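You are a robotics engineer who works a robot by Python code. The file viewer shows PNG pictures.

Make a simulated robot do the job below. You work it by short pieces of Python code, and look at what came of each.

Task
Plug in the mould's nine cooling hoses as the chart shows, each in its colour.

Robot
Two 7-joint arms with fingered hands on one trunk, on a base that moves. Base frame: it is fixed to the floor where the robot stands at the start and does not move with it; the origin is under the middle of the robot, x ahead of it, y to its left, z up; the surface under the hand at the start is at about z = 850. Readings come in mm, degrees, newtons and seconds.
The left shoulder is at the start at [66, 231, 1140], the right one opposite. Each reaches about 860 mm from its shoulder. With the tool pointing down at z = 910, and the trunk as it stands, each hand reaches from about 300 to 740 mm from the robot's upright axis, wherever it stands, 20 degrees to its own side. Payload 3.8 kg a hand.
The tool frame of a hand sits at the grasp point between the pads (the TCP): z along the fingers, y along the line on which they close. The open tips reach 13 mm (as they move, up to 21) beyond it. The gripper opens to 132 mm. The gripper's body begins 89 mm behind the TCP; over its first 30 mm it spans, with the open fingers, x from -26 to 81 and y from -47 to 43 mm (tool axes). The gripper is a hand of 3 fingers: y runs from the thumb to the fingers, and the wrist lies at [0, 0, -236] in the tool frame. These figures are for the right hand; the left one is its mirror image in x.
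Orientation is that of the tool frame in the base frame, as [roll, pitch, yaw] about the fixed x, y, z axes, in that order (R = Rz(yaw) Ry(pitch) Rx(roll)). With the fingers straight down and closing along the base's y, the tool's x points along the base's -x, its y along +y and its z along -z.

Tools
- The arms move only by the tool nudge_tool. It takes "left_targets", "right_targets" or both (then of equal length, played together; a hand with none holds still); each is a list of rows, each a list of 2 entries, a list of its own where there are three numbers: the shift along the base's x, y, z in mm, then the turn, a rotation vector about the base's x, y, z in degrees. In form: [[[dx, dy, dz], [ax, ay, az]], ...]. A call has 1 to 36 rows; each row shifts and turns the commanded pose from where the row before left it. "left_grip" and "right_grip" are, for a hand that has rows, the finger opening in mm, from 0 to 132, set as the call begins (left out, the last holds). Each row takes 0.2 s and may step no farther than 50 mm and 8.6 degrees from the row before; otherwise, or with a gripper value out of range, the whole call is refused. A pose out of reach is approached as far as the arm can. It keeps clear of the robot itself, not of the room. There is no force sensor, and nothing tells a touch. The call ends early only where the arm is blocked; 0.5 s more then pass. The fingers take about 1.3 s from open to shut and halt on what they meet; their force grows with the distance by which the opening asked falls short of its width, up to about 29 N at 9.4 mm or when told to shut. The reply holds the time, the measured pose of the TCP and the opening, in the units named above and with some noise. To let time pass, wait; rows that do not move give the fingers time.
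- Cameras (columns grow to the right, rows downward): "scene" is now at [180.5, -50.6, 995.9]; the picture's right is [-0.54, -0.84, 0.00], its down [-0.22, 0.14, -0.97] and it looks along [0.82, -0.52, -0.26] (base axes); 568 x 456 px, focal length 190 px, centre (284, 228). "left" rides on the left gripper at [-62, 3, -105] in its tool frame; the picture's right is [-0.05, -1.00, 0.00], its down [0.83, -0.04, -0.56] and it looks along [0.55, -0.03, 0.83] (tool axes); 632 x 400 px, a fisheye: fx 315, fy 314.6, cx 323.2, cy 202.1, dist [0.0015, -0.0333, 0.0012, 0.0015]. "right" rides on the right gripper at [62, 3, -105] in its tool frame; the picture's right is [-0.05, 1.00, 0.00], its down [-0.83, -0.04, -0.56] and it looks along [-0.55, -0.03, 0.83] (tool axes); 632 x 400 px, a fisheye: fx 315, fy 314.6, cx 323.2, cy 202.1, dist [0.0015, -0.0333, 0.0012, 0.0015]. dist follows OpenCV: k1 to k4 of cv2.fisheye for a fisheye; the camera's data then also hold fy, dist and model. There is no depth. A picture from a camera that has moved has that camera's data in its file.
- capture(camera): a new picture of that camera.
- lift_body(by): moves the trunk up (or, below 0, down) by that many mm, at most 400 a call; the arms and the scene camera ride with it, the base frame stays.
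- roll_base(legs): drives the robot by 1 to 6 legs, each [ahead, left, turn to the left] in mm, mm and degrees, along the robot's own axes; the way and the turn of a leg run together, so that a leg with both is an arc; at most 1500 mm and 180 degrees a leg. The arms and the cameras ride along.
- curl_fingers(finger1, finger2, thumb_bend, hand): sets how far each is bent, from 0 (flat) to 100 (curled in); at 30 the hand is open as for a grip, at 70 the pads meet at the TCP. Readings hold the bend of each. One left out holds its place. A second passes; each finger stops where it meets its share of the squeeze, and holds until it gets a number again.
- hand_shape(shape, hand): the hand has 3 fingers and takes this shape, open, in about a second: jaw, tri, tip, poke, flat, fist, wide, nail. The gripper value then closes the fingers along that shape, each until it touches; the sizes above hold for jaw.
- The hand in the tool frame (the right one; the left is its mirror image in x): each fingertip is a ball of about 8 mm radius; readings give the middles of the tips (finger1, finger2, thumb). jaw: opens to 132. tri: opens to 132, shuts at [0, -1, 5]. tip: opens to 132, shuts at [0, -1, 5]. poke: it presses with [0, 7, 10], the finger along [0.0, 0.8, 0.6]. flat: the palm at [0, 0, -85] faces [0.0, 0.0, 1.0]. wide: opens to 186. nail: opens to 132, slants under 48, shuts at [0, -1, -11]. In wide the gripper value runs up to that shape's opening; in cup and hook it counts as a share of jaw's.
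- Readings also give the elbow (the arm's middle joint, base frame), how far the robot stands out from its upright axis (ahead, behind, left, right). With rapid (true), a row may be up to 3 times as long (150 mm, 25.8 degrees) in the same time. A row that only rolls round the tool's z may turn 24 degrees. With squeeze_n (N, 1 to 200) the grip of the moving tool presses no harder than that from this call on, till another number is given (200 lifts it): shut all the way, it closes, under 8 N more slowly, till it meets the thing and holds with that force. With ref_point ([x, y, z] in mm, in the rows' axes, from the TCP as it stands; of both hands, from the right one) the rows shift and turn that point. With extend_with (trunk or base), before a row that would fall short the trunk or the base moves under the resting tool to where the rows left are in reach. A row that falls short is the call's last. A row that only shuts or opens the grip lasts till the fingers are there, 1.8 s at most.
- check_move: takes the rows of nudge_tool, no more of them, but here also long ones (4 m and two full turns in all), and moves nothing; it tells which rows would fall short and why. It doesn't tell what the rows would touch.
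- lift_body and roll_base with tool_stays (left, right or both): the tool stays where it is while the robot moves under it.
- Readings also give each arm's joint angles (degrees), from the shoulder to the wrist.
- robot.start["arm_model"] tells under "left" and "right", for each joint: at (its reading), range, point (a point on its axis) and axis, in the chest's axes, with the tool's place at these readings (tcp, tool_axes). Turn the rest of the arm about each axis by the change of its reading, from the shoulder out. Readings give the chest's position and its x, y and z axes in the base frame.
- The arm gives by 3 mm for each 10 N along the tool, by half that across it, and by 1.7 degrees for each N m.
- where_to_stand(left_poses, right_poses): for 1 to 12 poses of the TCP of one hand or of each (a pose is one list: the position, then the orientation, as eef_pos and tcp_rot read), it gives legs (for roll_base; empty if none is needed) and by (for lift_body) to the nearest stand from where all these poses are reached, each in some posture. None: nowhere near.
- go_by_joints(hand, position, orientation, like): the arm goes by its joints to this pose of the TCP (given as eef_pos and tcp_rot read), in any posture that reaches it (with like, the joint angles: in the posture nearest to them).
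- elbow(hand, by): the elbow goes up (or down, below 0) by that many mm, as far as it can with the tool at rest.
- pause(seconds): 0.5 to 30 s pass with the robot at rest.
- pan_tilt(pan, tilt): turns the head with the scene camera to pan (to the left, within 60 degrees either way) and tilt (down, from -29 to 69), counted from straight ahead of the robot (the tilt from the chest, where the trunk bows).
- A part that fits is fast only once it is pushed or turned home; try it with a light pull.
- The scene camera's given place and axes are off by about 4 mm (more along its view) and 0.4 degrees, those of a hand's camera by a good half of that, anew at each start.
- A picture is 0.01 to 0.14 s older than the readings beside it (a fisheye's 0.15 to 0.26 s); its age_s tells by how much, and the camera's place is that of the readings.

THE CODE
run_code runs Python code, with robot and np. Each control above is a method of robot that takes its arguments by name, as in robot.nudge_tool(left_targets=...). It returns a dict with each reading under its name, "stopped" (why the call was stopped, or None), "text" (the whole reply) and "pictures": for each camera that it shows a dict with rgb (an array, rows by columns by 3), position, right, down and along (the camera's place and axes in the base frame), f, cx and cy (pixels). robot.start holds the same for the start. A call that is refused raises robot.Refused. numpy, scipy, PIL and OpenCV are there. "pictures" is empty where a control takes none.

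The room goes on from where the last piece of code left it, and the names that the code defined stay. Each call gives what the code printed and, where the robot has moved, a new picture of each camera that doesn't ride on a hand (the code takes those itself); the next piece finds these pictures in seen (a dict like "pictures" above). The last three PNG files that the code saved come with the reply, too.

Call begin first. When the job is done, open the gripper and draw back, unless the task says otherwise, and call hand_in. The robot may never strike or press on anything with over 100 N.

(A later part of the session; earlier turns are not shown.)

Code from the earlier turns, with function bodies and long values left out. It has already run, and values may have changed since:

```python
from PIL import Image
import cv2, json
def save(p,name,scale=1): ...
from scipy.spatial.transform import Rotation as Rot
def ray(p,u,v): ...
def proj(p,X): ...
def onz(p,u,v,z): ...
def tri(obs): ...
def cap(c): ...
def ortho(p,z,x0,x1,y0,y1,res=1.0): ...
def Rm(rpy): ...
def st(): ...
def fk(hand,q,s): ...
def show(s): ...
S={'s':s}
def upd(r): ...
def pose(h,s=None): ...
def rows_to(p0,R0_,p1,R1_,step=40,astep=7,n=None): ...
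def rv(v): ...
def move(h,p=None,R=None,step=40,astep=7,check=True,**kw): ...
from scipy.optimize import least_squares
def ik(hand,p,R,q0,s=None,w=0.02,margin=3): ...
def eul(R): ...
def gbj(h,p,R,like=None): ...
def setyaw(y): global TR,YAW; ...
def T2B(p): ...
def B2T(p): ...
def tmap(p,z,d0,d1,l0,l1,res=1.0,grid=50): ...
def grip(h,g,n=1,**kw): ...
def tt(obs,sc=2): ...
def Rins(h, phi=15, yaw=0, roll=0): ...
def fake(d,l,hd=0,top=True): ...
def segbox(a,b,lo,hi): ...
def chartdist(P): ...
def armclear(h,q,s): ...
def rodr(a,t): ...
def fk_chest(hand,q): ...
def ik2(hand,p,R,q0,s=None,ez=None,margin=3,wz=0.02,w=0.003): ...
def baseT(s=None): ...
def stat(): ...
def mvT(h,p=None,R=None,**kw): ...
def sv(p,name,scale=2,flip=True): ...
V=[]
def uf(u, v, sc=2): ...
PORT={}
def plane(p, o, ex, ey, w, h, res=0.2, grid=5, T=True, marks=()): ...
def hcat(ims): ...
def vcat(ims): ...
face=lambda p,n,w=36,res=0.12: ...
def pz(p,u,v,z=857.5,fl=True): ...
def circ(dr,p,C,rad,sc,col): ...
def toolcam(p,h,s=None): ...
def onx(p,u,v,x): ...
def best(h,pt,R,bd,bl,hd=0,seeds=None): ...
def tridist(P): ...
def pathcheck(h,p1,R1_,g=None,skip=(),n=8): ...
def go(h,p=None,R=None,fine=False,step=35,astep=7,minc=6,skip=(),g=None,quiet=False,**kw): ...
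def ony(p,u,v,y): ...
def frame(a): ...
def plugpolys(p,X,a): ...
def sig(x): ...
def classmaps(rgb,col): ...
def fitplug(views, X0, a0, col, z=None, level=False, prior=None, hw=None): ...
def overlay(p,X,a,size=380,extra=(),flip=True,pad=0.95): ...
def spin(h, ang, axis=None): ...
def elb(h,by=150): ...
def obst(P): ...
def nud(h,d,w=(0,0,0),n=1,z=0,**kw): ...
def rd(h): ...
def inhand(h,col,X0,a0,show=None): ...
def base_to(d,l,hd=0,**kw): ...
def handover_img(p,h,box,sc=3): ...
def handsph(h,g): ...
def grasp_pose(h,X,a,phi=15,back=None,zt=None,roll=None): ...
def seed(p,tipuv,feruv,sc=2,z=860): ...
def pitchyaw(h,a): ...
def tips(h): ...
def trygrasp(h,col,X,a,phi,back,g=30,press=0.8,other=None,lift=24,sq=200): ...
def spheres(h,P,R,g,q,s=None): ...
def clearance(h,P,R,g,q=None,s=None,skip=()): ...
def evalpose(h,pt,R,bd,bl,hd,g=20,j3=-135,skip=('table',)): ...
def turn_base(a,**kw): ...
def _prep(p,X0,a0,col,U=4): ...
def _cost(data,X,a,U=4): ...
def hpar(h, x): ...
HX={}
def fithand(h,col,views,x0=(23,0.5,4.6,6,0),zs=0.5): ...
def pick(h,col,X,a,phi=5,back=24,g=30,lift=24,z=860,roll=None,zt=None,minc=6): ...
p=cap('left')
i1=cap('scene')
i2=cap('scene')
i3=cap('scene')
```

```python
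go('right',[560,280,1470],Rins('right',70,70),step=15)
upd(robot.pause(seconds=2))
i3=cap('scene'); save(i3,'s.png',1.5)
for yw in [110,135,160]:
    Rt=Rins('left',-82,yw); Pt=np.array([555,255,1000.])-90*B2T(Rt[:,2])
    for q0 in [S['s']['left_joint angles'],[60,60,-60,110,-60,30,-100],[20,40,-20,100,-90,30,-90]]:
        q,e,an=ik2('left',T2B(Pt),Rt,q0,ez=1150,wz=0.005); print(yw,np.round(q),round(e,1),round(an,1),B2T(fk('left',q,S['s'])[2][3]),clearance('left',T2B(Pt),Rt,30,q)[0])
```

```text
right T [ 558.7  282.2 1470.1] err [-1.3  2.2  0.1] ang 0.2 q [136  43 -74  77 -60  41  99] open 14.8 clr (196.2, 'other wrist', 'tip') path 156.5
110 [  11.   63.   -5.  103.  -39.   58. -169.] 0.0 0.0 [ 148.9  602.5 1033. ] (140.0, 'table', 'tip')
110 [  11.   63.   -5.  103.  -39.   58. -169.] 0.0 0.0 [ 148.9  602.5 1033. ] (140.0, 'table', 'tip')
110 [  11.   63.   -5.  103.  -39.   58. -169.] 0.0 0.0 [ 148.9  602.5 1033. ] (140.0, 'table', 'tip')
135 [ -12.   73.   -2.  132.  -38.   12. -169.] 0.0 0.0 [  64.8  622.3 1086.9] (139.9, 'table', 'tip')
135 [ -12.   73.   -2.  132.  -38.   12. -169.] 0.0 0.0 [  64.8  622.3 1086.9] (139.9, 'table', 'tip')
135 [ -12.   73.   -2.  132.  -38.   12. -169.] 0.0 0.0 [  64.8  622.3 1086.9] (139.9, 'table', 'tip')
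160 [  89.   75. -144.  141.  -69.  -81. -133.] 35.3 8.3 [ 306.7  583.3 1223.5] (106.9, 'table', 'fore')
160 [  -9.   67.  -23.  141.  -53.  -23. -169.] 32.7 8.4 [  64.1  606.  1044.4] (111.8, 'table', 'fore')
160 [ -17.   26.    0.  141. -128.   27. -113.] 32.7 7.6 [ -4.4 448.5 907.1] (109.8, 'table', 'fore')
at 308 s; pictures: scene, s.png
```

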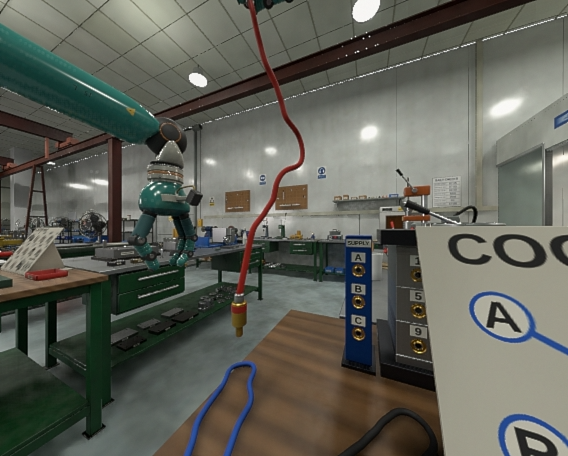

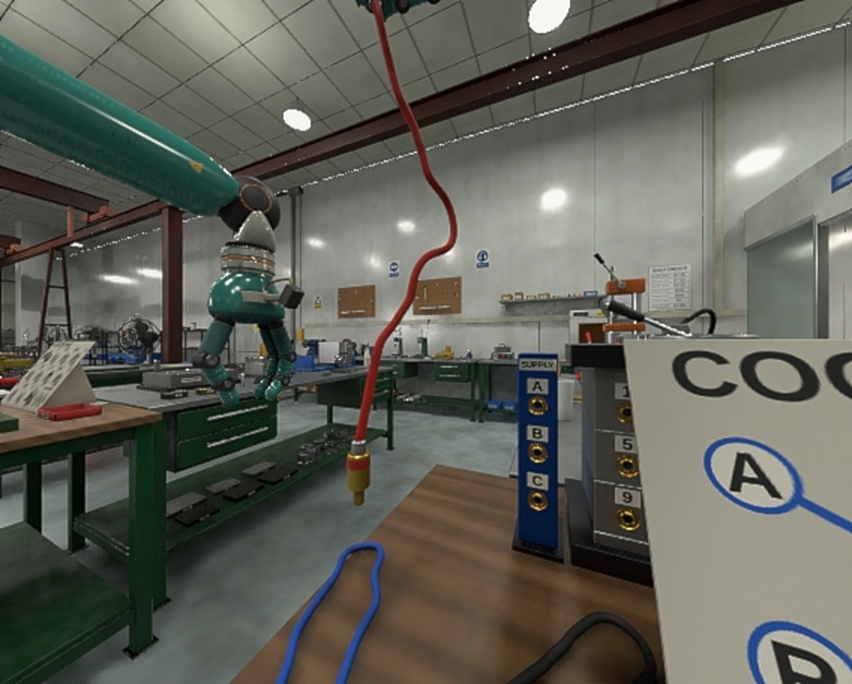

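```python
d_=ray(i3,359/1.5,490/1.5); o_=np.array(i3['position']); DN=np.array([0,0,-1.])
Xa,aa,f=fitplug([i3],o_+d_*300,DN,'red'); print(B2T(Xa),B2T(aa)*100,f)
Rt=Rins('left',-82,110); Pt=B2T(Xa)+[0,0,24]-140*B2T(Rt[:,2])
q,e,an=ik2('left',T2B(Pt),Rt,[11,63,-5,103,-39,58,-150],ez=980,wz=0.02); print(Pt,q,e,an,B2T(fk('left',q,S['s'])[2][3]))
gbj('left',T2B(Pt),Rt,q)
upd(robot.pause(seconds=1))
p=cap('left'); sv(p,'l.png',1.5,flip=False); i3=cap('scene')
```

```text
[530.1 279.2 982.1] [ -9.8  -9.1 -99.1] -5.776204902040451
[ 482.6  409.5 1025.6] [   4.9   50.6   19.8  100.   -50.4   80.5 -159.4] 7.475743595089304e-05 1.6881076008447017e-05 [119.9 570.9 980.3]
left stopped None at [ 596.2  213.1 1024.5] err [ 0.3 -0.4 -1.1] ang 0.3 q [1.7, 60.7, 11.7, 99.1, -39.7, 72.9, -167.9] elbow [311.5, 521.4, 1025.0]
at 313 s; pictures: scene, l.png
```

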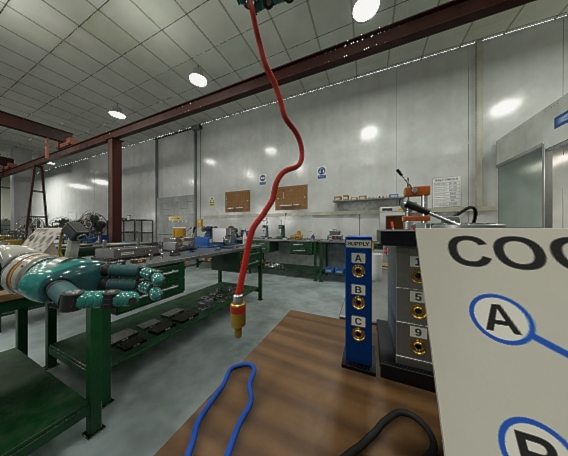

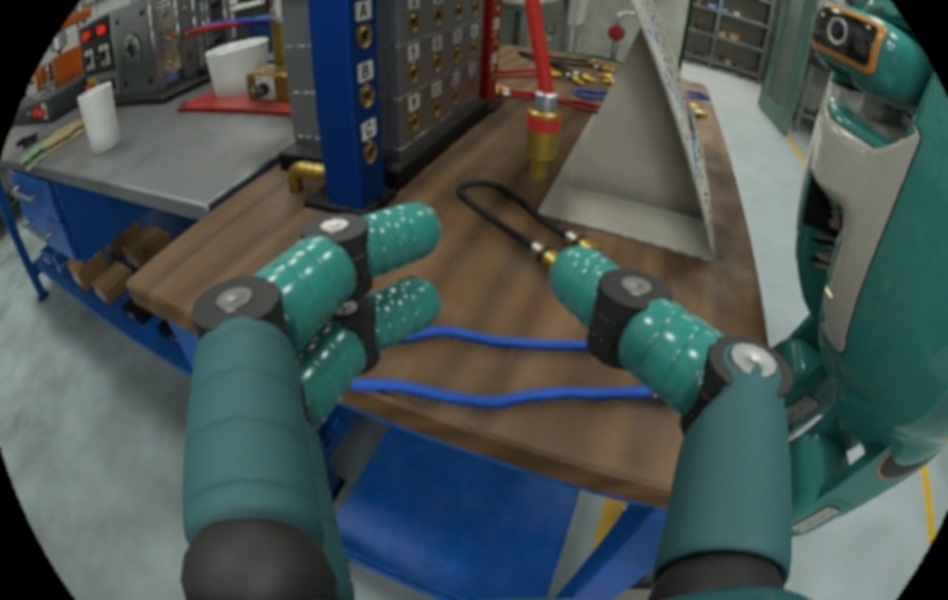

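```python
Xa,e=tri([(p,542/1.5,158/1.5),(i3,238,328)]); print(B2T(Xa),e)
Xa,aa,f=fitplug([p,i3],Xa,DN,'red'); print(B2T(Xa),B2T(aa)*100,f)
def air_pose(h,X,a,Rnear,pitch=8,back=25):
    # tool pose (base frame) that holds the plug with this pitch, as near to Rnear as may be
    Xt,at=hpar(h,[back,0,4.6,pitch,0]); a0=Rnear@at; ax=np.cross(a0,a); ang=np.degrees(np.arctan2(np.linalg.norm(ax),a0@a))
    R=rv(ax/max(np.linalg.norm(ax),1e-9)*ang)@Rnear
    return X-R@Xt,R
def airlook(h,col,X,a,Rn,short=45,side=55):
    P,R=air_pose(h,X,a,Rn); vs=[]
    for sy in [side,-side,0]:
        go(h,B2T(P-short*R[:,2]+sy*R[:,1]),R,step=25,quiet=True); upd(robot.pause(seconds=0.7)); vs.append(cap(h))
    X,a,f=fitplug(vs,X,a,col); print('plug',B2T(X),B2T(a)*100,round(f,1))
    hcat([overlay(v,X,a,330,flip=False) for v in vs]).save('v0.png')
    return X,a,vs
Xa,aa,AV=airlook('left','red',Xa,DN,Rt); stat()
```

```text
[502.2 259.6 994.9] [0.2, 0.1]
[503.6 261.  996.7] [ -0.1  -4.7 -99.9] -13.295905011041246
plug [505.7 257.3 994.3] [  4.3  -4.7 -99.8] -11.0
t 319.1 base [122.5  73.2   3.6] chest [ 107.7   70.5 1182.4]
  left [ 484.7  306.6 1029.8] q [4.5, 55.3, 6.0, 115.8, -51.6, 58.7, -155.6] elbow [121.4 580.5 995.1] open 30.2 clear 436
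  right [ 558.7  282.3 1470.6] q [136.2, 43.0, -74.3, 76.7, -59.6, 40.5, 99.2] elbow [ 395.7 -186.1 1429.2] open 14.9 clear 300
at 319 s; pictures: scene, v0.png
```

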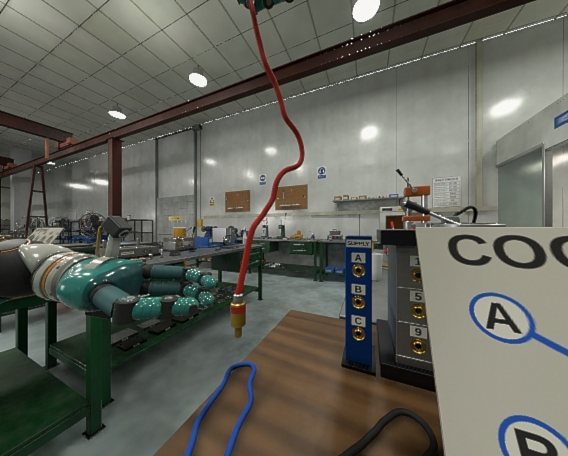

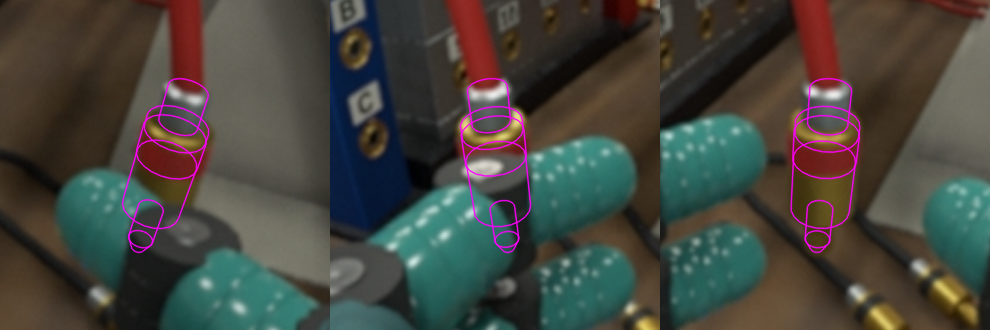

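```python
def airlook(h,col,X,a,Rn,short=45,side=60,low=30):
    P,R=air_pose(h,X,a,Rn); vs=[]
    for sy,lw in [(side,low),(-side,low),(0,0)]:
        go(h,B2T(P-short*R[:,2]+sy*R[:,1]+a*lw),R,step=25,quiet=True); upd(robot.pause(seconds=0.7)); vs.append(cap(h))
    X,a,f=fitplug(vs,X,a,col); print('plug',B2T(X),B2T(a)*100,round(f,1))
    return X,a,vs
Xa,aa,AV=airlook('left','red',Xa,DN,Rt)
ims=[overlay(v,Xa,aa,300,flip=False) for v in AV]
P,R=air_pose('left',Xa,aa,Rt)
go('left',B2T(P),R,step=12,fine=True,g=28)
v=cap('left'); vt=toolcam(v,'left'); sc_=cap('scene')
ims.append(overlay(v,Xa,aa,300,flip=False))
fithand('left','red',[vt],x0=(25,0,4.6,8,0),zs=0.3)
fithand('left','red',[vt],x0=(25,0,4.6,8,0),zs=5)
P_,R_=pose('left'); print('by the 3D fit',R_.T@(Xa-25*aa-P_),pitchyaw('left',R_.T@aa))
hcat(ims).save('v0.png')
overlay(sc_,Xa,aa,500,flip=False,pad=1.3,extra=list(T2B(tips('left')))).save('v1.png')
```

```text
plug [504.1 259.7 995.7] [   0.7   -2.9 -100. ] -42.3
left T [ 502.3  264.7 1021.8] err [-0.1  0.1  0.6] ang 0.4 q [   9   51   -1  117  -56   54 -154] open 27.4 clr (141.9, 'table', 'box') path 141.9
left in hand: back 25.7 y -0.6 z 4.7 pitch 8.6 yaw 0.7 f -16.4
left in hand: back 26.1 y -0.6 z 5.2 pitch 8.3 yaw 0.9 f -16.4
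by the 3D fit [0.7 0.1 4.8] (np.float64(7.675126297344991), np.float64(0.06330839481221481))
at 330 s; pictures: scene, v0.png, v1.png
```

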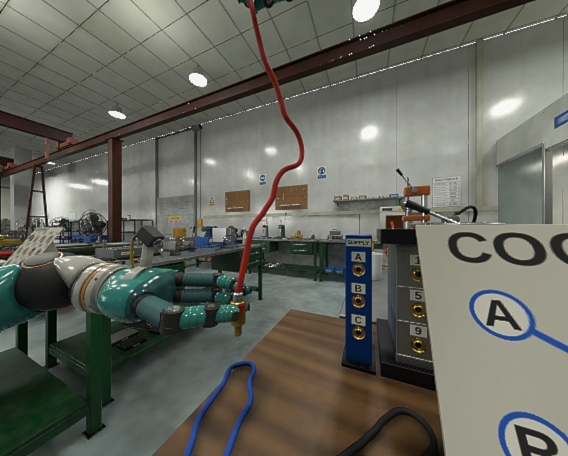

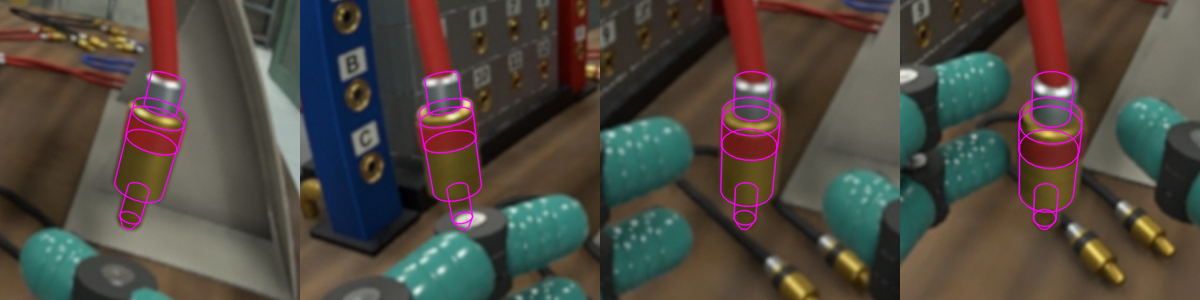

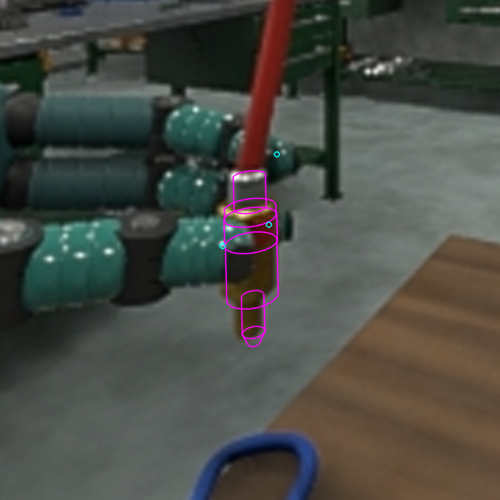

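```python
grip('left',0,n=5); rd('left')
vt=toolcam(cap('left'),'left'); Xh,ah=fithand('left','red',[vt],x0=HX['left'])
o1=overlay(vt,Xh,ah,400)
vt=toolcam(cap('right'),'right'); Xh,ah=fithand('right','red',[vt],x0=HX['right'])
hcat([o1,overlay(vt,Xh,ah,400)]).save('v0.png')
```

```text
left [ 502.2  264.8 1021.7] [-177.7, 84.0, 91.4] open 11.8 [[-11.9, 12.7, 4.7], [12.4, 14.9, 4.7], [0.2, -13.2, 2.8]]
left in hand: back 26.1 y -2.2 z 5.1 pitch 2.6 yaw -4.0 f -16.3
right in hand: back 19.0 y 1.6 z 5.2 pitch 11.5 yaw -5.7 f -6.6
at 331 s; pictures: scene, v0.png
```

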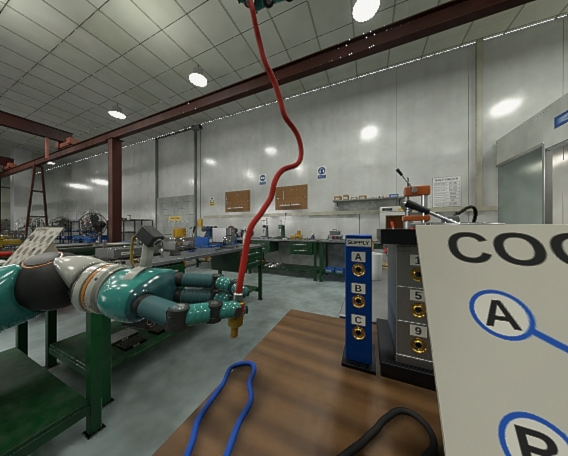

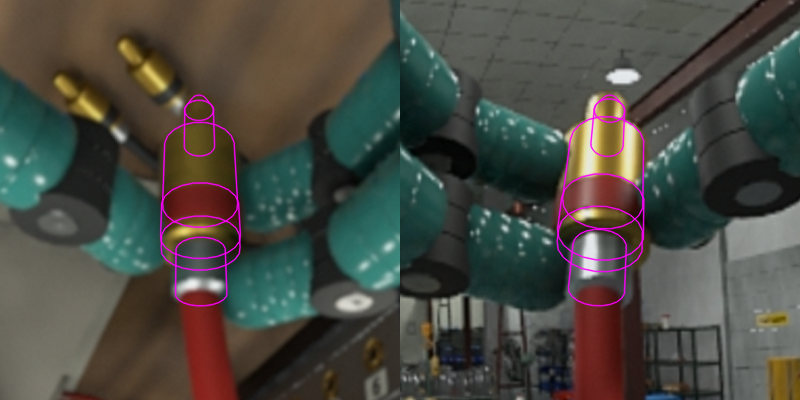

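```python
go('right',[590,130,1290],Rins('right',25,40),step=25)
go('left',[530,320,1120],Rins('left',-40,110),step=25)
go('left',[560,320,1190],Rins('left',0,120),step=25)
go('right',[610,90,1220],Rins('right',12,10),step=25)
stat(); rd('left'); rd('right')
robot.pan_tilt(pan=20,tilt=0)
```

```text
right T [ 590.4  127.9 1287.8] err [ 0.4 -2.1 -2.2] ang 0.1 q [142  46 -94  82 -55  75 118] open 14.9 clr (179.7, 'chart', 'tip') path 182.1
left T [ 530.2  320.1 1119.3] err [ 0.2  0.1 -0.7] ang 0.6 q [  52   80  -18  112  -65   78 -118] open 11.8 clr (173.2, 'other dj', 'cam') path 160.3
left T [ 559.7  316.5 1190.5] err [-0.3 -3.5  0.5] ang 0.3 q [102  63 -56  89 -73 114 -99] open 11.8 clr (80.0, 'other dj', 'cam') path 83.3
right T [ 607.8   90.6 1221.2] err [-2.2  0.6  1.2] ang 0.3 q [ 140   39 -104   76  -52   82  141] open 15.0 clr (103.2, 'other cam', 'px') path 82.6
t 339.1 base [122.5  73.2   3.6] chest [ 106.6   70.9 1182.4]
  left [ 559.5  316.1 1190.5] q [102.4, 62.9, -56.1, 89.6, -73.4, 113.9, -99.1] elbow [ 368.6  508.2 1299.5] open 11.8 clear 399
  right [ 607.8   90.6 1221.2] q [139.9, 39.4, -103.5, 75.5, -52.1, 82.0, 140.7] elbow [ 396.2 -162.  1430.9] open 15.0 clear 303
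left [ 559.5  316.1 1190.5] [179.9, 0.3, 99.0] open 11.8 [[-11.9, 12.7, 4.7], [12.4, 14.9, 4.7], [0.2, -13.2, 2.8]]
right [ 607.8   90.6 1221.2] [-179.9, 11.8, 169.6] open 15.0 [[12.4, 11.4, 4.5], [-11.9, 10.9, 4.3], [-0.1, -14.3, 2.4]]
at 340 s; pictures: scene
```

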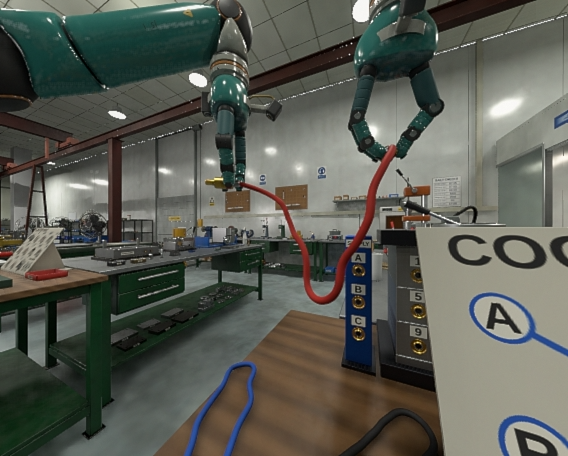

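```python
elb('left',200)
go('right',[615,110,1130],Rins('right',12,0),step=25)
go('left',[540,290,1280],Rins('left',0,130),step=25)
elb('left',200)
ims=[]
robot.pan_tilt(pan=25,tilt=-15)
for i in range(3):
    ims.append(cap('scene')); spin('left',50)
ims.append(cap('scene'))
hcat([Image.fromarray(i['rgb'][60:400,190:450]).resize((325,425),Image.LANCZOS) for i in ims]).save('v0.png'); rd('left')
```

```text
left elbow [ 277.9  419.5 1474.4] q [ 158   55 -145   90  -31   76 -127] None
right T [ 613.5  109.2 1130.9] err [-1.5 -0.8  0.9] ang 0.6 q [ 137   35 -109   82  -56   72  156] open 15.1 clr (66.0, 'top', 'tip') path 64.7
left T [ 537.6  290.  1278.2] err [-2.4  0.  -1.8] ang 0.3 q [ 157   56 -130   81  -34   92 -110] open 11.6 clr (71.0, 'other wrist', 'cam') path 70.4
left elbow [ 262.   401.2 1490.4] q [ 161   53 -139   80  -28   90 -115] None
left q [ 156   59 -125   81  -38   94  -58]
left q [ 152   59 -121   80  -40   96   -6]
left q [ 150   59 -118   80  -41   97   44]
left [ 541.2  291.3 1280.7] [180.0, 0.3, -100.7] open 11.6 [[-11.9, 12.7, 4.7], [12.4, 14.9, 4.7], [0.2, -13.2, 2.8]]
at 354 s; pictures: scene, v0.png
```

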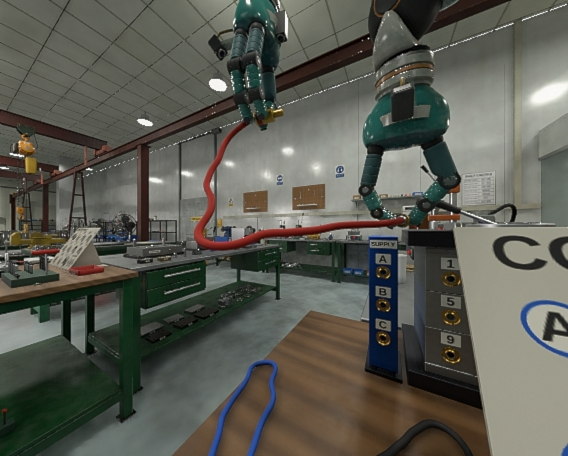

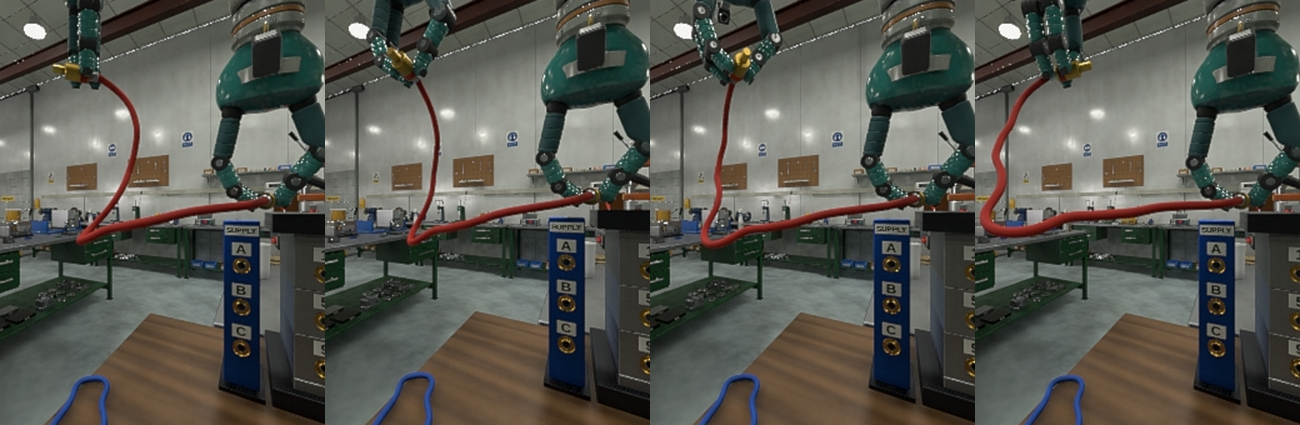

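```python
go('right',[640,40,1270],Rins('right',25,0),step=25)
spin('left',70)
go('left',[640,300,1270],Rins('left',30,10),step=25)
go('right',[640,-60,1270],Rins('right',30,-10),step=25)
robot.pan_tilt(pan=0,tilt=-15); stat()
save(cap('scene'),'s.png',1.5); rd('left'); rd('right')
```

```text
right T [ 636.8   39.6 1269.9] err [-3.2 -0.4 -0.1] ang 0.3 q [ 147   47 -109   82  -60   77  150] open 15.1 clr (153.0, 'top', 'tip') path 65.6
left q [ 154   59 -122   80  -39   96  113]
left T [ 638.5  300.6 1265.4] err [-1.5  0.6 -4.6] ang 0.3 q [ 152   62 -120   92  -65   70  144] open 11.6 clr (146.8, 'other wrist', 'fore') path 147.0
right T [ 643.4  -58.4 1268.4] err [ 3.4  1.6 -1.6] ang 0.4 q [ 150   59 -115   94  -68   75  158] open 14.9 clr (147.1, 'top', 'tip') path 149.8
t 365.2 base [122.6  73.2   3.6] chest [ 106.7   71.7 1182.2]
  left [ 640.5  300.8 1266.4] q [151.0, 61.9, -120.5, 91.5, -64.9, 69.8, 143.7] elbow [ 280.4  451.3 1454.1] open 11.6 clear 412
  right [ 643.4  -58.4 1268.4] q [150.4, 59.3, -115.0, 93.9, -67.9, 75.4, 157.6] elbow [ 331.6 -270.6 1461.4] open 14.9 clear 335
left [ 640.5  300.8 1266.4] [180.0, -29.6, -10.4] open 11.6 [[-11.9, 12.7, 4.7], [12.4, 14.9, 4.7], [0.2, -13.2, 2.8]]
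right [ 643.4  -58.4 1268.4] [179.7, 30.0, 149.6] open 14.9 [[11.5, 11.9, 3.9], [-11.9, 10.9, 4.3], [-0.1, -14.3, 2.4]]
at 366 s; pictures: scene, s.png
```

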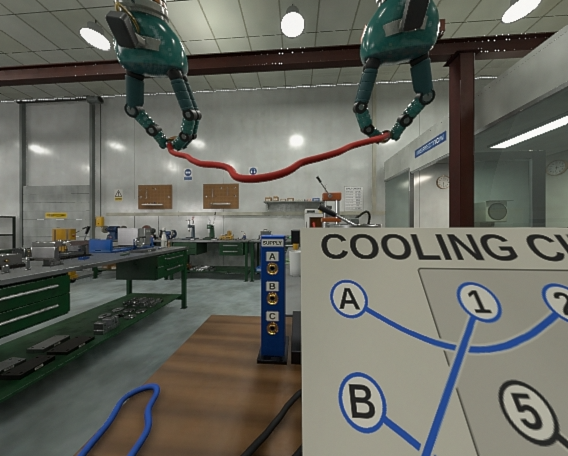

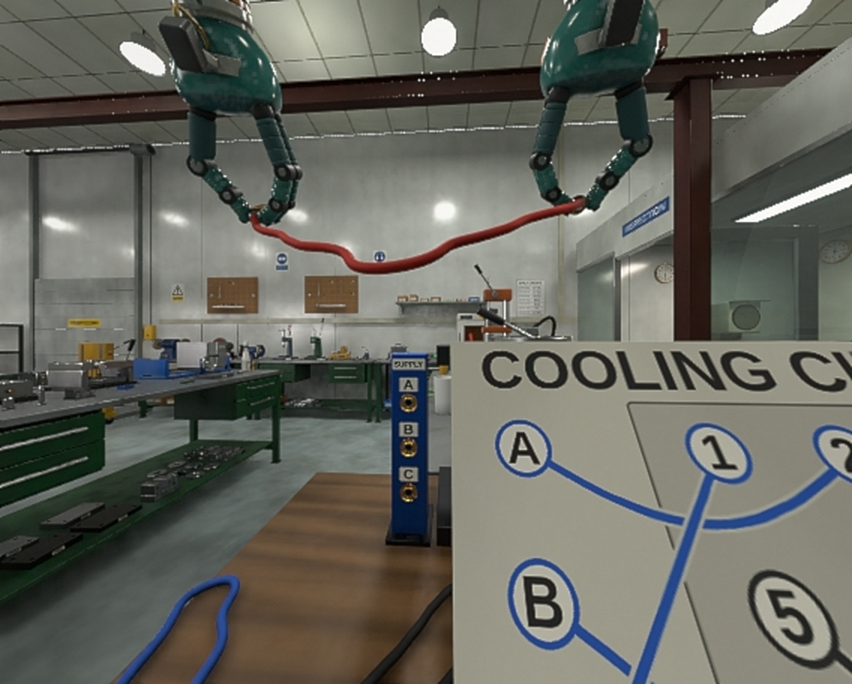

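```python
base_to(128,-300)
go('right',[720,-480,1250],Rins('right',30,-15),step=25)
go('left',[660,-141,1250],Rins('left',20,5),step=25)
go('right',[730,-530,1200],Rins('right',30,-20),step=25)
robot.pan_tilt(pan=-5,tilt=0); stat()
save(cap('scene'),'s.png',1.5)
```

```text
base [ 135.  -292.6    1.1] None
right T [ 719.6 -479.6 1248.9] err [-0.4  0.4 -1.1] ang 0.1 q [ 141   55 -116   79  -70   73  150] open 14.9 clr (232.9, 'chart', 'cam') path 215.4
left T [ 659.3 -140.5 1250.2] err [-0.7  0.5  0.2] ang 0.2 q [ 146   53 -116   81  -56   76  139] open 11.6 clr (127.1, 'top', 'tip') path 126.7
right T [ 730.  -532.3 1197.2] err [-0.  -2.3 -2.8] ang 0.5 q [ 138   59 -119   84  -75   69  155] open 14.6 clr (225.5, 'chart', 'cam') path 215.4
t 375.1 base [ 135.  -292.7    1.1] chest [ 114.6 -292.7 1181.7]
  left [ 658.8 -140.2 1251.8] q [145.8, 53.1, -116.2, 81.1, -55.9, 76.4, 139.1] elbow [ 343.3   37.1 1452.3] open 11.6 clear 333
  right [ 730.  -532.3 1197.2] q [137.8, 59.3, -119.4, 84.1, -75.1, 68.6, 154.9] elbow [ 371.5 -654.9 1415.9] open 14.6 clear 346
at 376 s; pictures: scene, s.png
```

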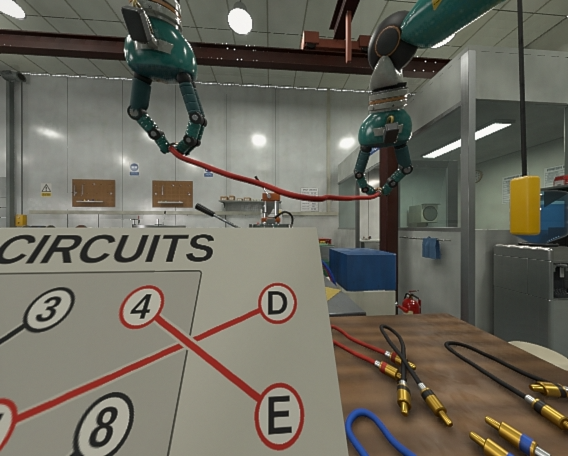

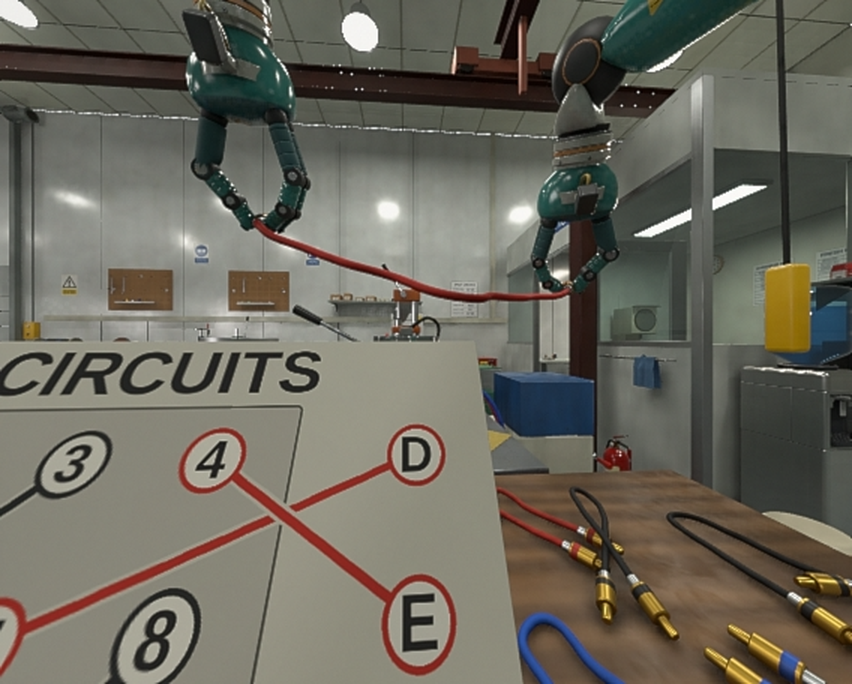

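```python
def go2(pl,Rl,pr,Rr,step=25,astep=6,minc=6,skip=()):
    tg={'left':(pl,Rl),'right':(pr,Rr)}; n=1; T_={}
    for h,(p_,R) in tg.items():
        p0,R0_=pose(h); P=p0 if p_ is None else T2B(p_); R=R0_ if R is None else R; T_[h]=(p0,R0_,P,R); n=max(n,len(rows_to(p0,R0_,P,R,step,astep)))
    # check both paths together
    s=S['s']; q={h:np.array(s[h+'_joint angles']) for h in tg}; worst=(1e9,); sf={k:s[k] for k in ['chest position','chest axes']}
    for t in np.linspace(0,1,7)[1:]:
        sp={}
        for h,(p0,R0_,P,R) in T_.items():
            Pt=p0+(P-p0)*t; Rt_=rv(Rot.from_matrix(R@R0_.T).as_rotvec(degrees=True)*t)@R0_
            q[h],e,a_=ik2(h,Pt,Rt_,q[h],s,margin=0.5,w=0.02); c=clearance(h,Pt,Rt_,s[h+'_opening'],q[h],sf,skip)[0]
            worst=min(worst,c+(h,)); sp[h]=spheres(h,Pt,Rt_,s[h+'_opening'],q[h],s)
        D=np.linalg.norm(sp['left'][1][:,None]-sp['right'][1][None],axis=2)-sp['left'][2][:,None]-sp['right'][2][None]
        worst=min(worst,(round(float(D.min()),1),'each other'))
    if worst[0]<minc: raise RuntimeError('too near: %s'%(worst,))
    assert n<=36
    rows={h+'_targets':rows_to(*T_[h],n=n) for h in tg}
    t=robot.check_move(**rows)['text']
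    if 'would fall short' in t: raise RuntimeError(t)
    r=upd(robot.nudge_tool(**rows))
    if r['stopped']: raise RuntimeError('stopped '+str(r['stopped']))
    for h in tg: print(h,'T',B2T(r[h+'_eef_pos']),'q',np.round(r[h+'_joint angles']).astype(int),'open',r[h+'_opening'],'clr',clearance(h,*pose(h),r[h+'_opening'],r[h+'_joint angles'],r,skip)[0])
    return r
go2([640,-141,1150],Rins('left',10,3),[710,-510,1120],Rins('right',20,-20))
i1=cap('scene')
go2([635,-141,1000],Rins('left',8,3),[700,-480,1000],Rins('right',15,-15))
elb('left')
p=cap('left'); sv(p,'l.png',1.5)
```

```text
left T [ 640.8 -141.1 1149.8] q [ 140   53 -118   88  -53   72  139] open 11.6 clr (43.5, 'top', 'tip')
right T [ 709.2 -508.  1125.1] q [ 134   57 -120   86  -68   67  155] open 14.6 clr (181.4, 'chart', 'cam')
left T [ 633.2 -142.7  997.8] q [ 127   49 -123   97  -63   54  148] open 11.6 clr (32.8, 'top', 'box')
right T [ 702.2 -481.8 1000. ] q [ 121   52 -121   88  -72   56  157] open 15.3 clr (132.1, 'table', 'tip')
left elbow [ 392.9  -32.6 1424.2] q [ 141   37 -146   97  -36   39  131] None
at 381 s; pictures: scene, l.png
```

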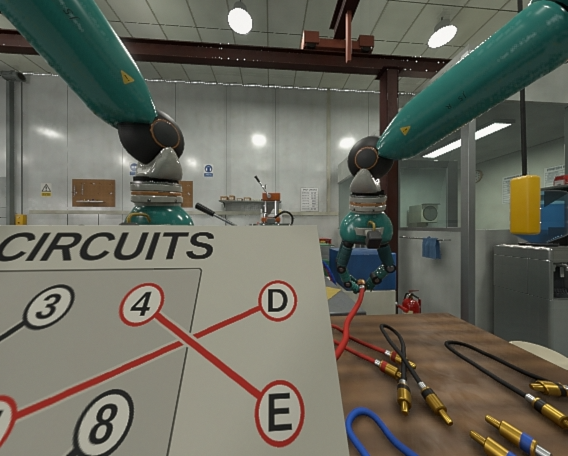

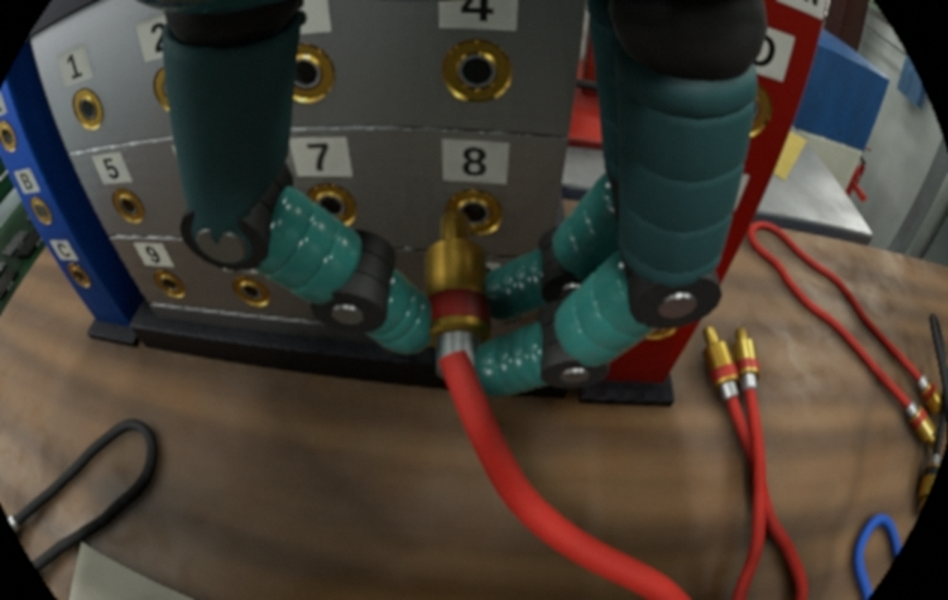

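```python
def portfind(p,names=None,rng_=7.,thr=0.55):
    res=0.25; out={}
    xs=np.arange(-14,14.01,res); rr=np.hypot(*np.meshgrid(xs,xs))
    Tm=np.where((rr>5.9)&(rr<11.2),1.,0.); Tin=np.where(rr<5.2,1.,0.); To=np.where((rr>11.9)&(rr<14),1.,0.)
    Tp=(Tm/Tm.sum()-0.5*Tin/Tin.sum()-0.5*To/To.sum()).astype(np.float32)/2
    g=np.arange(-14-rng_,14+rng_+.01,res)
    for n in (names or PORT):
        c=PORT[n]; v=T2B(c)-np.array(p['position']); v/=np.linalg.norm(v)
        if v@T2B([1,0,0])<0.42: continue
        P=c+g[None,:,None]*np.array([0,1,0])+g[:,None,None]*np.array([0,0,1])
        uv=proj(p,T2B(P)).astype(np.float32); m=uv[len(g)//2,len(g)//2]
        if not(18<m[0]<p['rgb'].shape[1]-18 and 18<m[1]<p['rgb'].shape[0]-18): continue
        im=cv2.remap(p['rgb'],uv[...,0],uv[...,1],cv2.INTER_CUBIC); f=im.astype(np.float32)+3
        b=np.minimum(sig((0.62-f[...,2]/f[...,1])/0.12),np.minimum(sig((f[...,1]/f[...,0]-0.42)/0.08),sig((1.05-f[...,1]/f[...,0])/0.05)))
        b=np.minimum(b,sig((f[...,0]-22)/8)); b=np.maximum(b,np.minimum(sig((f[...,0]-150)/20),np.minimum(sig((0.8-f[...,2]/f[...,1])/0.05),sig((f[...,1]/f[...,0]-0.7)/0.05))))
        M=cv2.matchTemplate(b.astype(np.float32),Tp,cv2.TM_CCORR); i,j=np.unravel_index(M.argmax(),M.shape)
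        if M[i,j]>thr and 0<i<M.shape[0]-1 and 0<j<M.shape[1]-1:
            out[n]=(proj(p,T2B(c+[0,j*res-rng_,i*res-rng_])),float(M[i,j]),np.array([j*res-rng_,i*res-rng_]))
    return out
def portfix(p,near=None,verbose=True,dprior=2.0,**kw):
    # returns delta: the sockets stand at PORT+delta in this picture's frame
    o=portfind(p,**kw)
    if not o: print('no sockets'); return np.zeros(3),o
    def f(d):
        r_=[]
        for n,(uv,sc,_) in o.items():
            w=(sc-0.4)/0.4*(1 if near is None else 1/(1+(np.linalg.norm(PORT[n]-PORT[near])/110)**2))*(2 if n==near else 1)
            r_+=list((proj(p,T2B(PORT[n]+d))-uv)*w)
        return np.r_[r_,d[0]/dprior*0.5,d[1:]*0.02]
    s_=least_squares(f,np.zeros(3),loss='soft_l1',f_scale=0.8)
    if verbose: print('delta',s_.x,{n:(round(v[1],2),round(float(np.linalg.norm(proj(p,T2B(PORT[n]+s_.x))-v[0])),1)) for n,v in o.items()})
    return s_.x,o
for v in V+[p]: portfix(v)
go('left',[632,-141,963],Rins('left',8,3))
p=cap('left'); portfix(p,'12'); vt=toolcam(p,'left'); Xh,ah=fithand('left','red',[vt],x0=HX['left'])
overlay(vt,Xh,ah,500).save('v0.png')
```

```text
delta [-0.4 -0.2 -0.9] {'D': (0.89, 0.1), '1': (0.61, 0.5), '4': (0.85, 0.3), 'E': (0.75, 0.8), '7': (0.62, 1.0), '8': (0.73, 0.0), '12': (0.56, 0.2)}
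delta [-1.3 -0.   1. ] {'D': (0.95, 0.3), '2': (0.81, 0.4), '4': (0.9, 0.4), 'E': (0.89, 0.3), '5': (0.63, 0.5), '8': (0.84, 0.0), 'F': (0.69, 0.7), '11': (0.68, 0.2), '12': (0.65, 0.2)}
delta [-0.1  0.7 -0.2] {'A': (0.56, 0.5), 'D': (0.78, 0.9), '2': (0.9, 0.1), '3': (0.92, 0.5), '4': (0.89, 0.1), 'E': (0.63, 1.1), '5': (0.57, 1.0), '6': (0.84, 0.4), '7': (0.84, 0.1), '8': (0.8, 0.2), '9': (0.56, 0.5), '11': (0.61, 0.3)}
delta [ 4.1  2.1 -0.1] {'1': (0.67, 0.9), '4': (0.89, 0.3), '5': (0.55, 0.7), '8': (0.72, 0.7), '10': (0.65, 1.1)}
left T [ 631.9 -139.4  962.1] err [-0.1  1.6 -0.9] ang 0.4 q [ 134   38 -143   96  -44   37  136] open 11.6 clr (34.7, 'top', 'box') path 33.0
delta [ 0.8  1.5 -3.2] {'D': (0.63, 0.4), '1': (0.7, 0.5), '5': (0.72, 0.3), '7': (0.87, 0.2), '8': (0.88, 0.1), '9': (0.62, 0.4)}
left in hand: back 25.6 y -0.5 z 5.2 pitch -2.4 yaw -4.9 f -18.2
at 382 s; pictures: scene, v0.png
```

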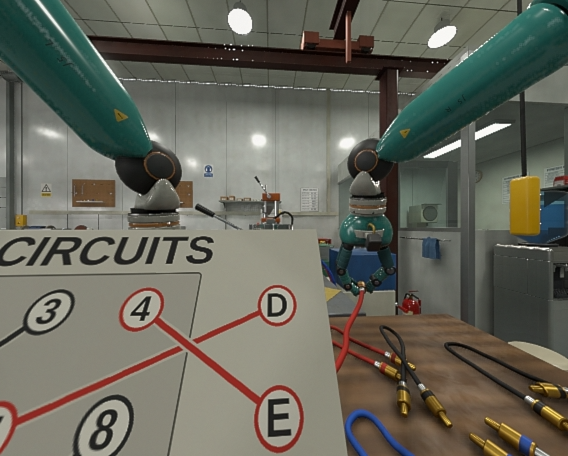

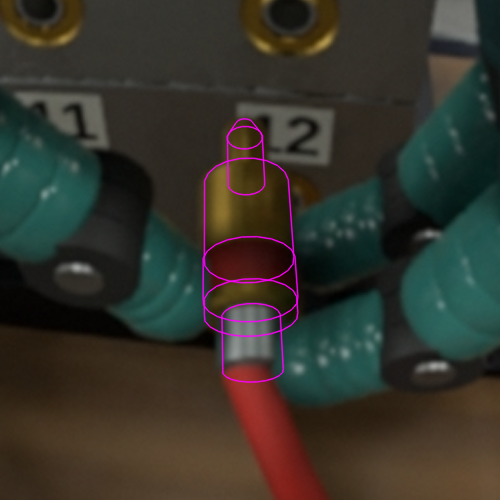

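```python
def tipT(h,x=None):
    Xh,ah=hpar(h,HX[h] if x is None else x); P_,R_=pose(h); return B2T(P_+R_@(Xh+15*ah)),B2T(R_@ah)
def ins_pose(h,n,gap,phi,delta=np.zeros(3),roll=0):
    x=HX[h]; Xh,ah=hpar(h,x); R=Rins(h,phi,0,roll); aT=B2T(R@ah)
    R=rv([0,0,-np.degrees(np.arctan2(aT[1],aT[0]))])@R
    return PORT[n]+delta-[gap,0,0]-B2T(R@(Xh+15*ah)),R
P,R=ins_pose('left','12',14,4)
go('left',P,R,step=15,fine=True,skip=('table',)); elb('left')
go('right',[640,-380,1000],Rins('right',10,50),step=20)
go('right',[640,-290,965],Rins('right',10,78),step=20)
upd(robot.pause(seconds=0.7))
pl=cap('left'); pr=cap('right'); dl,_=portfix(pl,'12'); dr_,_=portfix(pr,'12')
print(tipT('left'))
sv(pl,'l.png',1.5); sv(pr,'r.png',1.5)
```

```text
left T [ 647.3 -140.2  916.2] err [ 0.1  1.3 -0.4] ang 0.4 q [ 119   42 -128   88  -57   48  132] open 11.6 clr (19.3, 'mould', 'box') path 19.6
left elbow [ 440.7  -34.1 1356.1] q [ 127   34 -143   88  -37   39  121] None
right T [ 638.5 -380.   998. ] err [-1.5 -0.  -2. ] ang 0.2 q [ 116   51 -107   94  -67   59   99] open 15.3 clr (93.6, 'chart', 'palm') path 95.3
right T [ 641.4 -289.2  966.8] err [1.4 0.8 1.8] ang 0.4 q [ 110   36 -100   81  -66   62   72] open 15.3 clr (37.9, 'red', 'mj') path 39.6
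delta [ 2.4  2.  -3. ] {'6': (0.85, 1.0), '9': (0.65, 0.8), '10': (0.82, 0.6), '12': (0.75, 0.1)}
delta [-0.   1.2 -3.5] {'E': (0.81, 0.0)}
(array([ 688.3, -140.3,  915.4]), array([ 1. , -0. ,  0.1]))
at 393 s; pictures: scene, l.png, r.png
```

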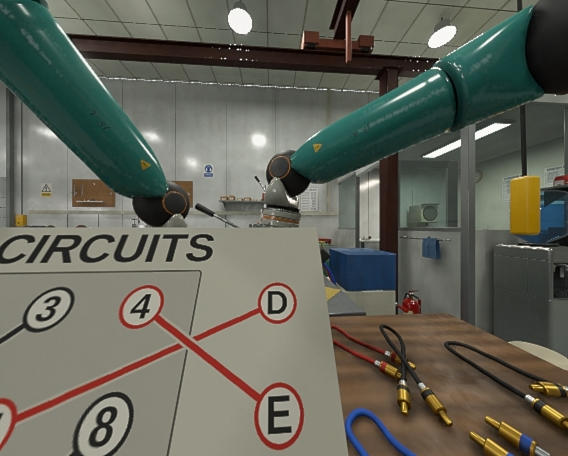

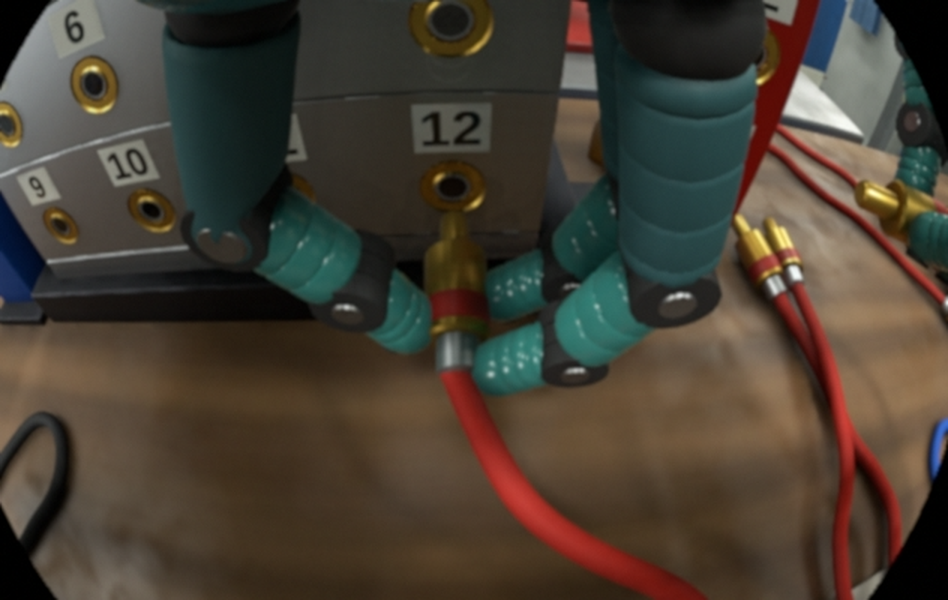

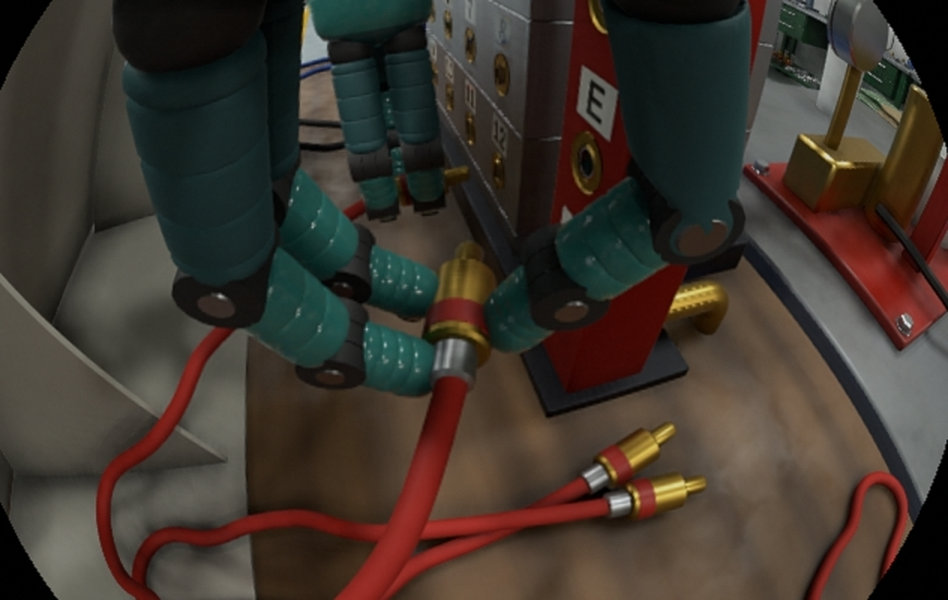

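```python
side=lambda p,n,w=70,hh=40,res=0.1: plane(p,PORT[n]-[15,0,0],[1,0,0],[0,0,1],w,hh,res)
P_,R_=pose('left'); Xh,ah=hpar('left',HX['left'])
hcat([side(pr,'12'),overlay(pr,P_+R_@Xh,R_@ah,400,extra=[T2B(PORT['12'])])]).save('v0.png')
vt=toolcam(pr,'right'); Xh,ah=fithand('right','red',[vt,toolcam(pl,'right')],x0=HX['right'])
hcat([overlay(vt,Xh,ah,400),overlay(toolcam(pl,'right'),Xh,ah,400)]).save('v1.png')
```

```text
right in hand: back 19.9 y 0.5 z 6.2 pitch 11.7 yaw -11.3 f -20.7
at 393 s; pictures: v0.png, v1.png
```

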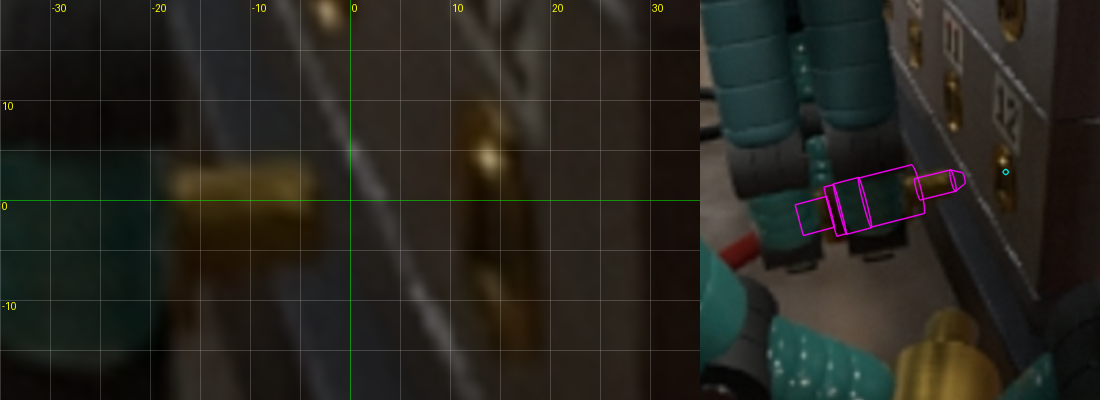

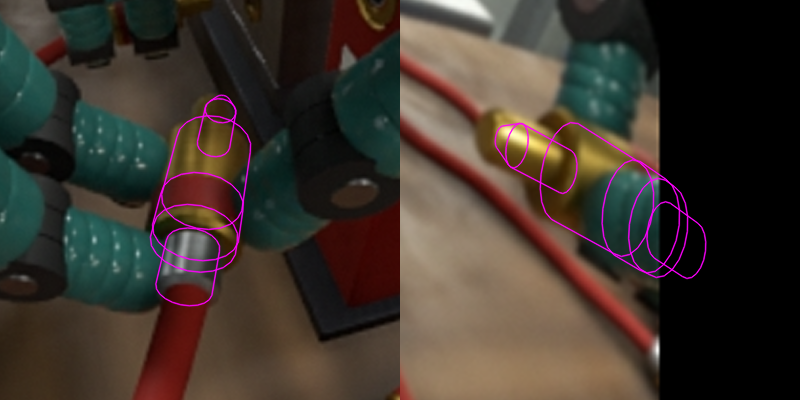

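```python
def relpos(h,n,verbose=False,wait=0.5):
    upd(robot.pause(seconds=wait)); p=cap(h); d,o=portfix(p,n,verbose=verbose); t,a=tipT(h)
    return t-(PORT[n]+d),p,d
def zoomport(p,n,d,size=300,half=42):
    uv=proj(p,T2B(PORT[n]+d-[14,0,0])); k=size/(2*half*1.3)
    M=np.array([[-k,0,size/2+k*uv[0]],[0,-k,size/2+k*uv[1]]]); return Image.fromarray(cv2.warpAffine(p['rgb'],M,(size,size),flags=cv2.INTER_CUBIC))
ims=[];ims2=[]
for gap in [8,3]:
    e,p,d=relpos('left','12',True); print('tip-port',e)
    nud('left',np.array([-gap,0,0.3])-e,n=2)
e,p,d=relpos('left','12',True); print('tip-port',e)
ims.append(zoomport(p,'12',d)); ims2.append(side(cap('right'),'12',45,30,0.15))
nud('left',[3,-e[1],0.3-e[2]])
for i in range(3):
    e,p,d=relpos('left','12'); print('tip-port',e,d); rd('left')
    ims.append(zoomport(p,'12',d)); ims2.append(side(cap('right'),'12',45,30,0.15))
    if i<2: nud('left',[3,0,0])
vcat([hcat(ims),hcat(ims2)]).save('v0.png')
```

```text
delta [ 2.4  2.  -3. ] {'6': (0.85, 1.0), '9': (0.65, 0.8), '10': (0.81, 0.9), '12': (0.75, 0.1)}
tip-port [-16.1  -1.2   2.5]
delta [ 2.6  2.2 -3.3] {'6': (0.84, 1.1), '9': (0.62, 0.8), '10': (0.82, 0.6), '12': (0.73, 0.1)}
tip-port [-7.5 -0.7  0.1]
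delta [ 3.1  0.9 -3.9] {'E': (0.74, 0.5), '6': (0.85, 1.0), '9': (0.63, 0.8), '10': (0.8, 0.6), '12': (0.59, 0.5)}
tip-port [-2.3  1.   1.4]
tip-port [-0.3 -0.2  1.1] [ 1.4  1.3 -4. ]
left [ 662.4 -140.3  913.9] [179.8, -3.9, -25.7] open 12.0 [[-11.9, 12.7, 4.7], [12.4, 14.9, 4.7], [0.2, -13.2, 2.8]]
tip-port [ 2.4 -1.4 -1. ] [ 3.2  2.1 -2. ]
left [ 666.8 -140.7  913.6] [179.8, -4.0, -25.7] open 12.0 [[-11.9, 12.7, 4.7], [12.4, 14.9, 4.7], [0.2, -13.2, 2.8]]
tip-port [ 4.  -0.   0.6] [ 2.9  1.4 -3.7]
left [ 668.1 -140.   913.6] [179.9, -3.9, -25.8] open 12.1 [[-11.9, 12.7, 4.7], [12.4, 14.9, 4.7], [-0.1, -11.8, 2.9]]
at 400 s; pictures: scene, v0.png
```

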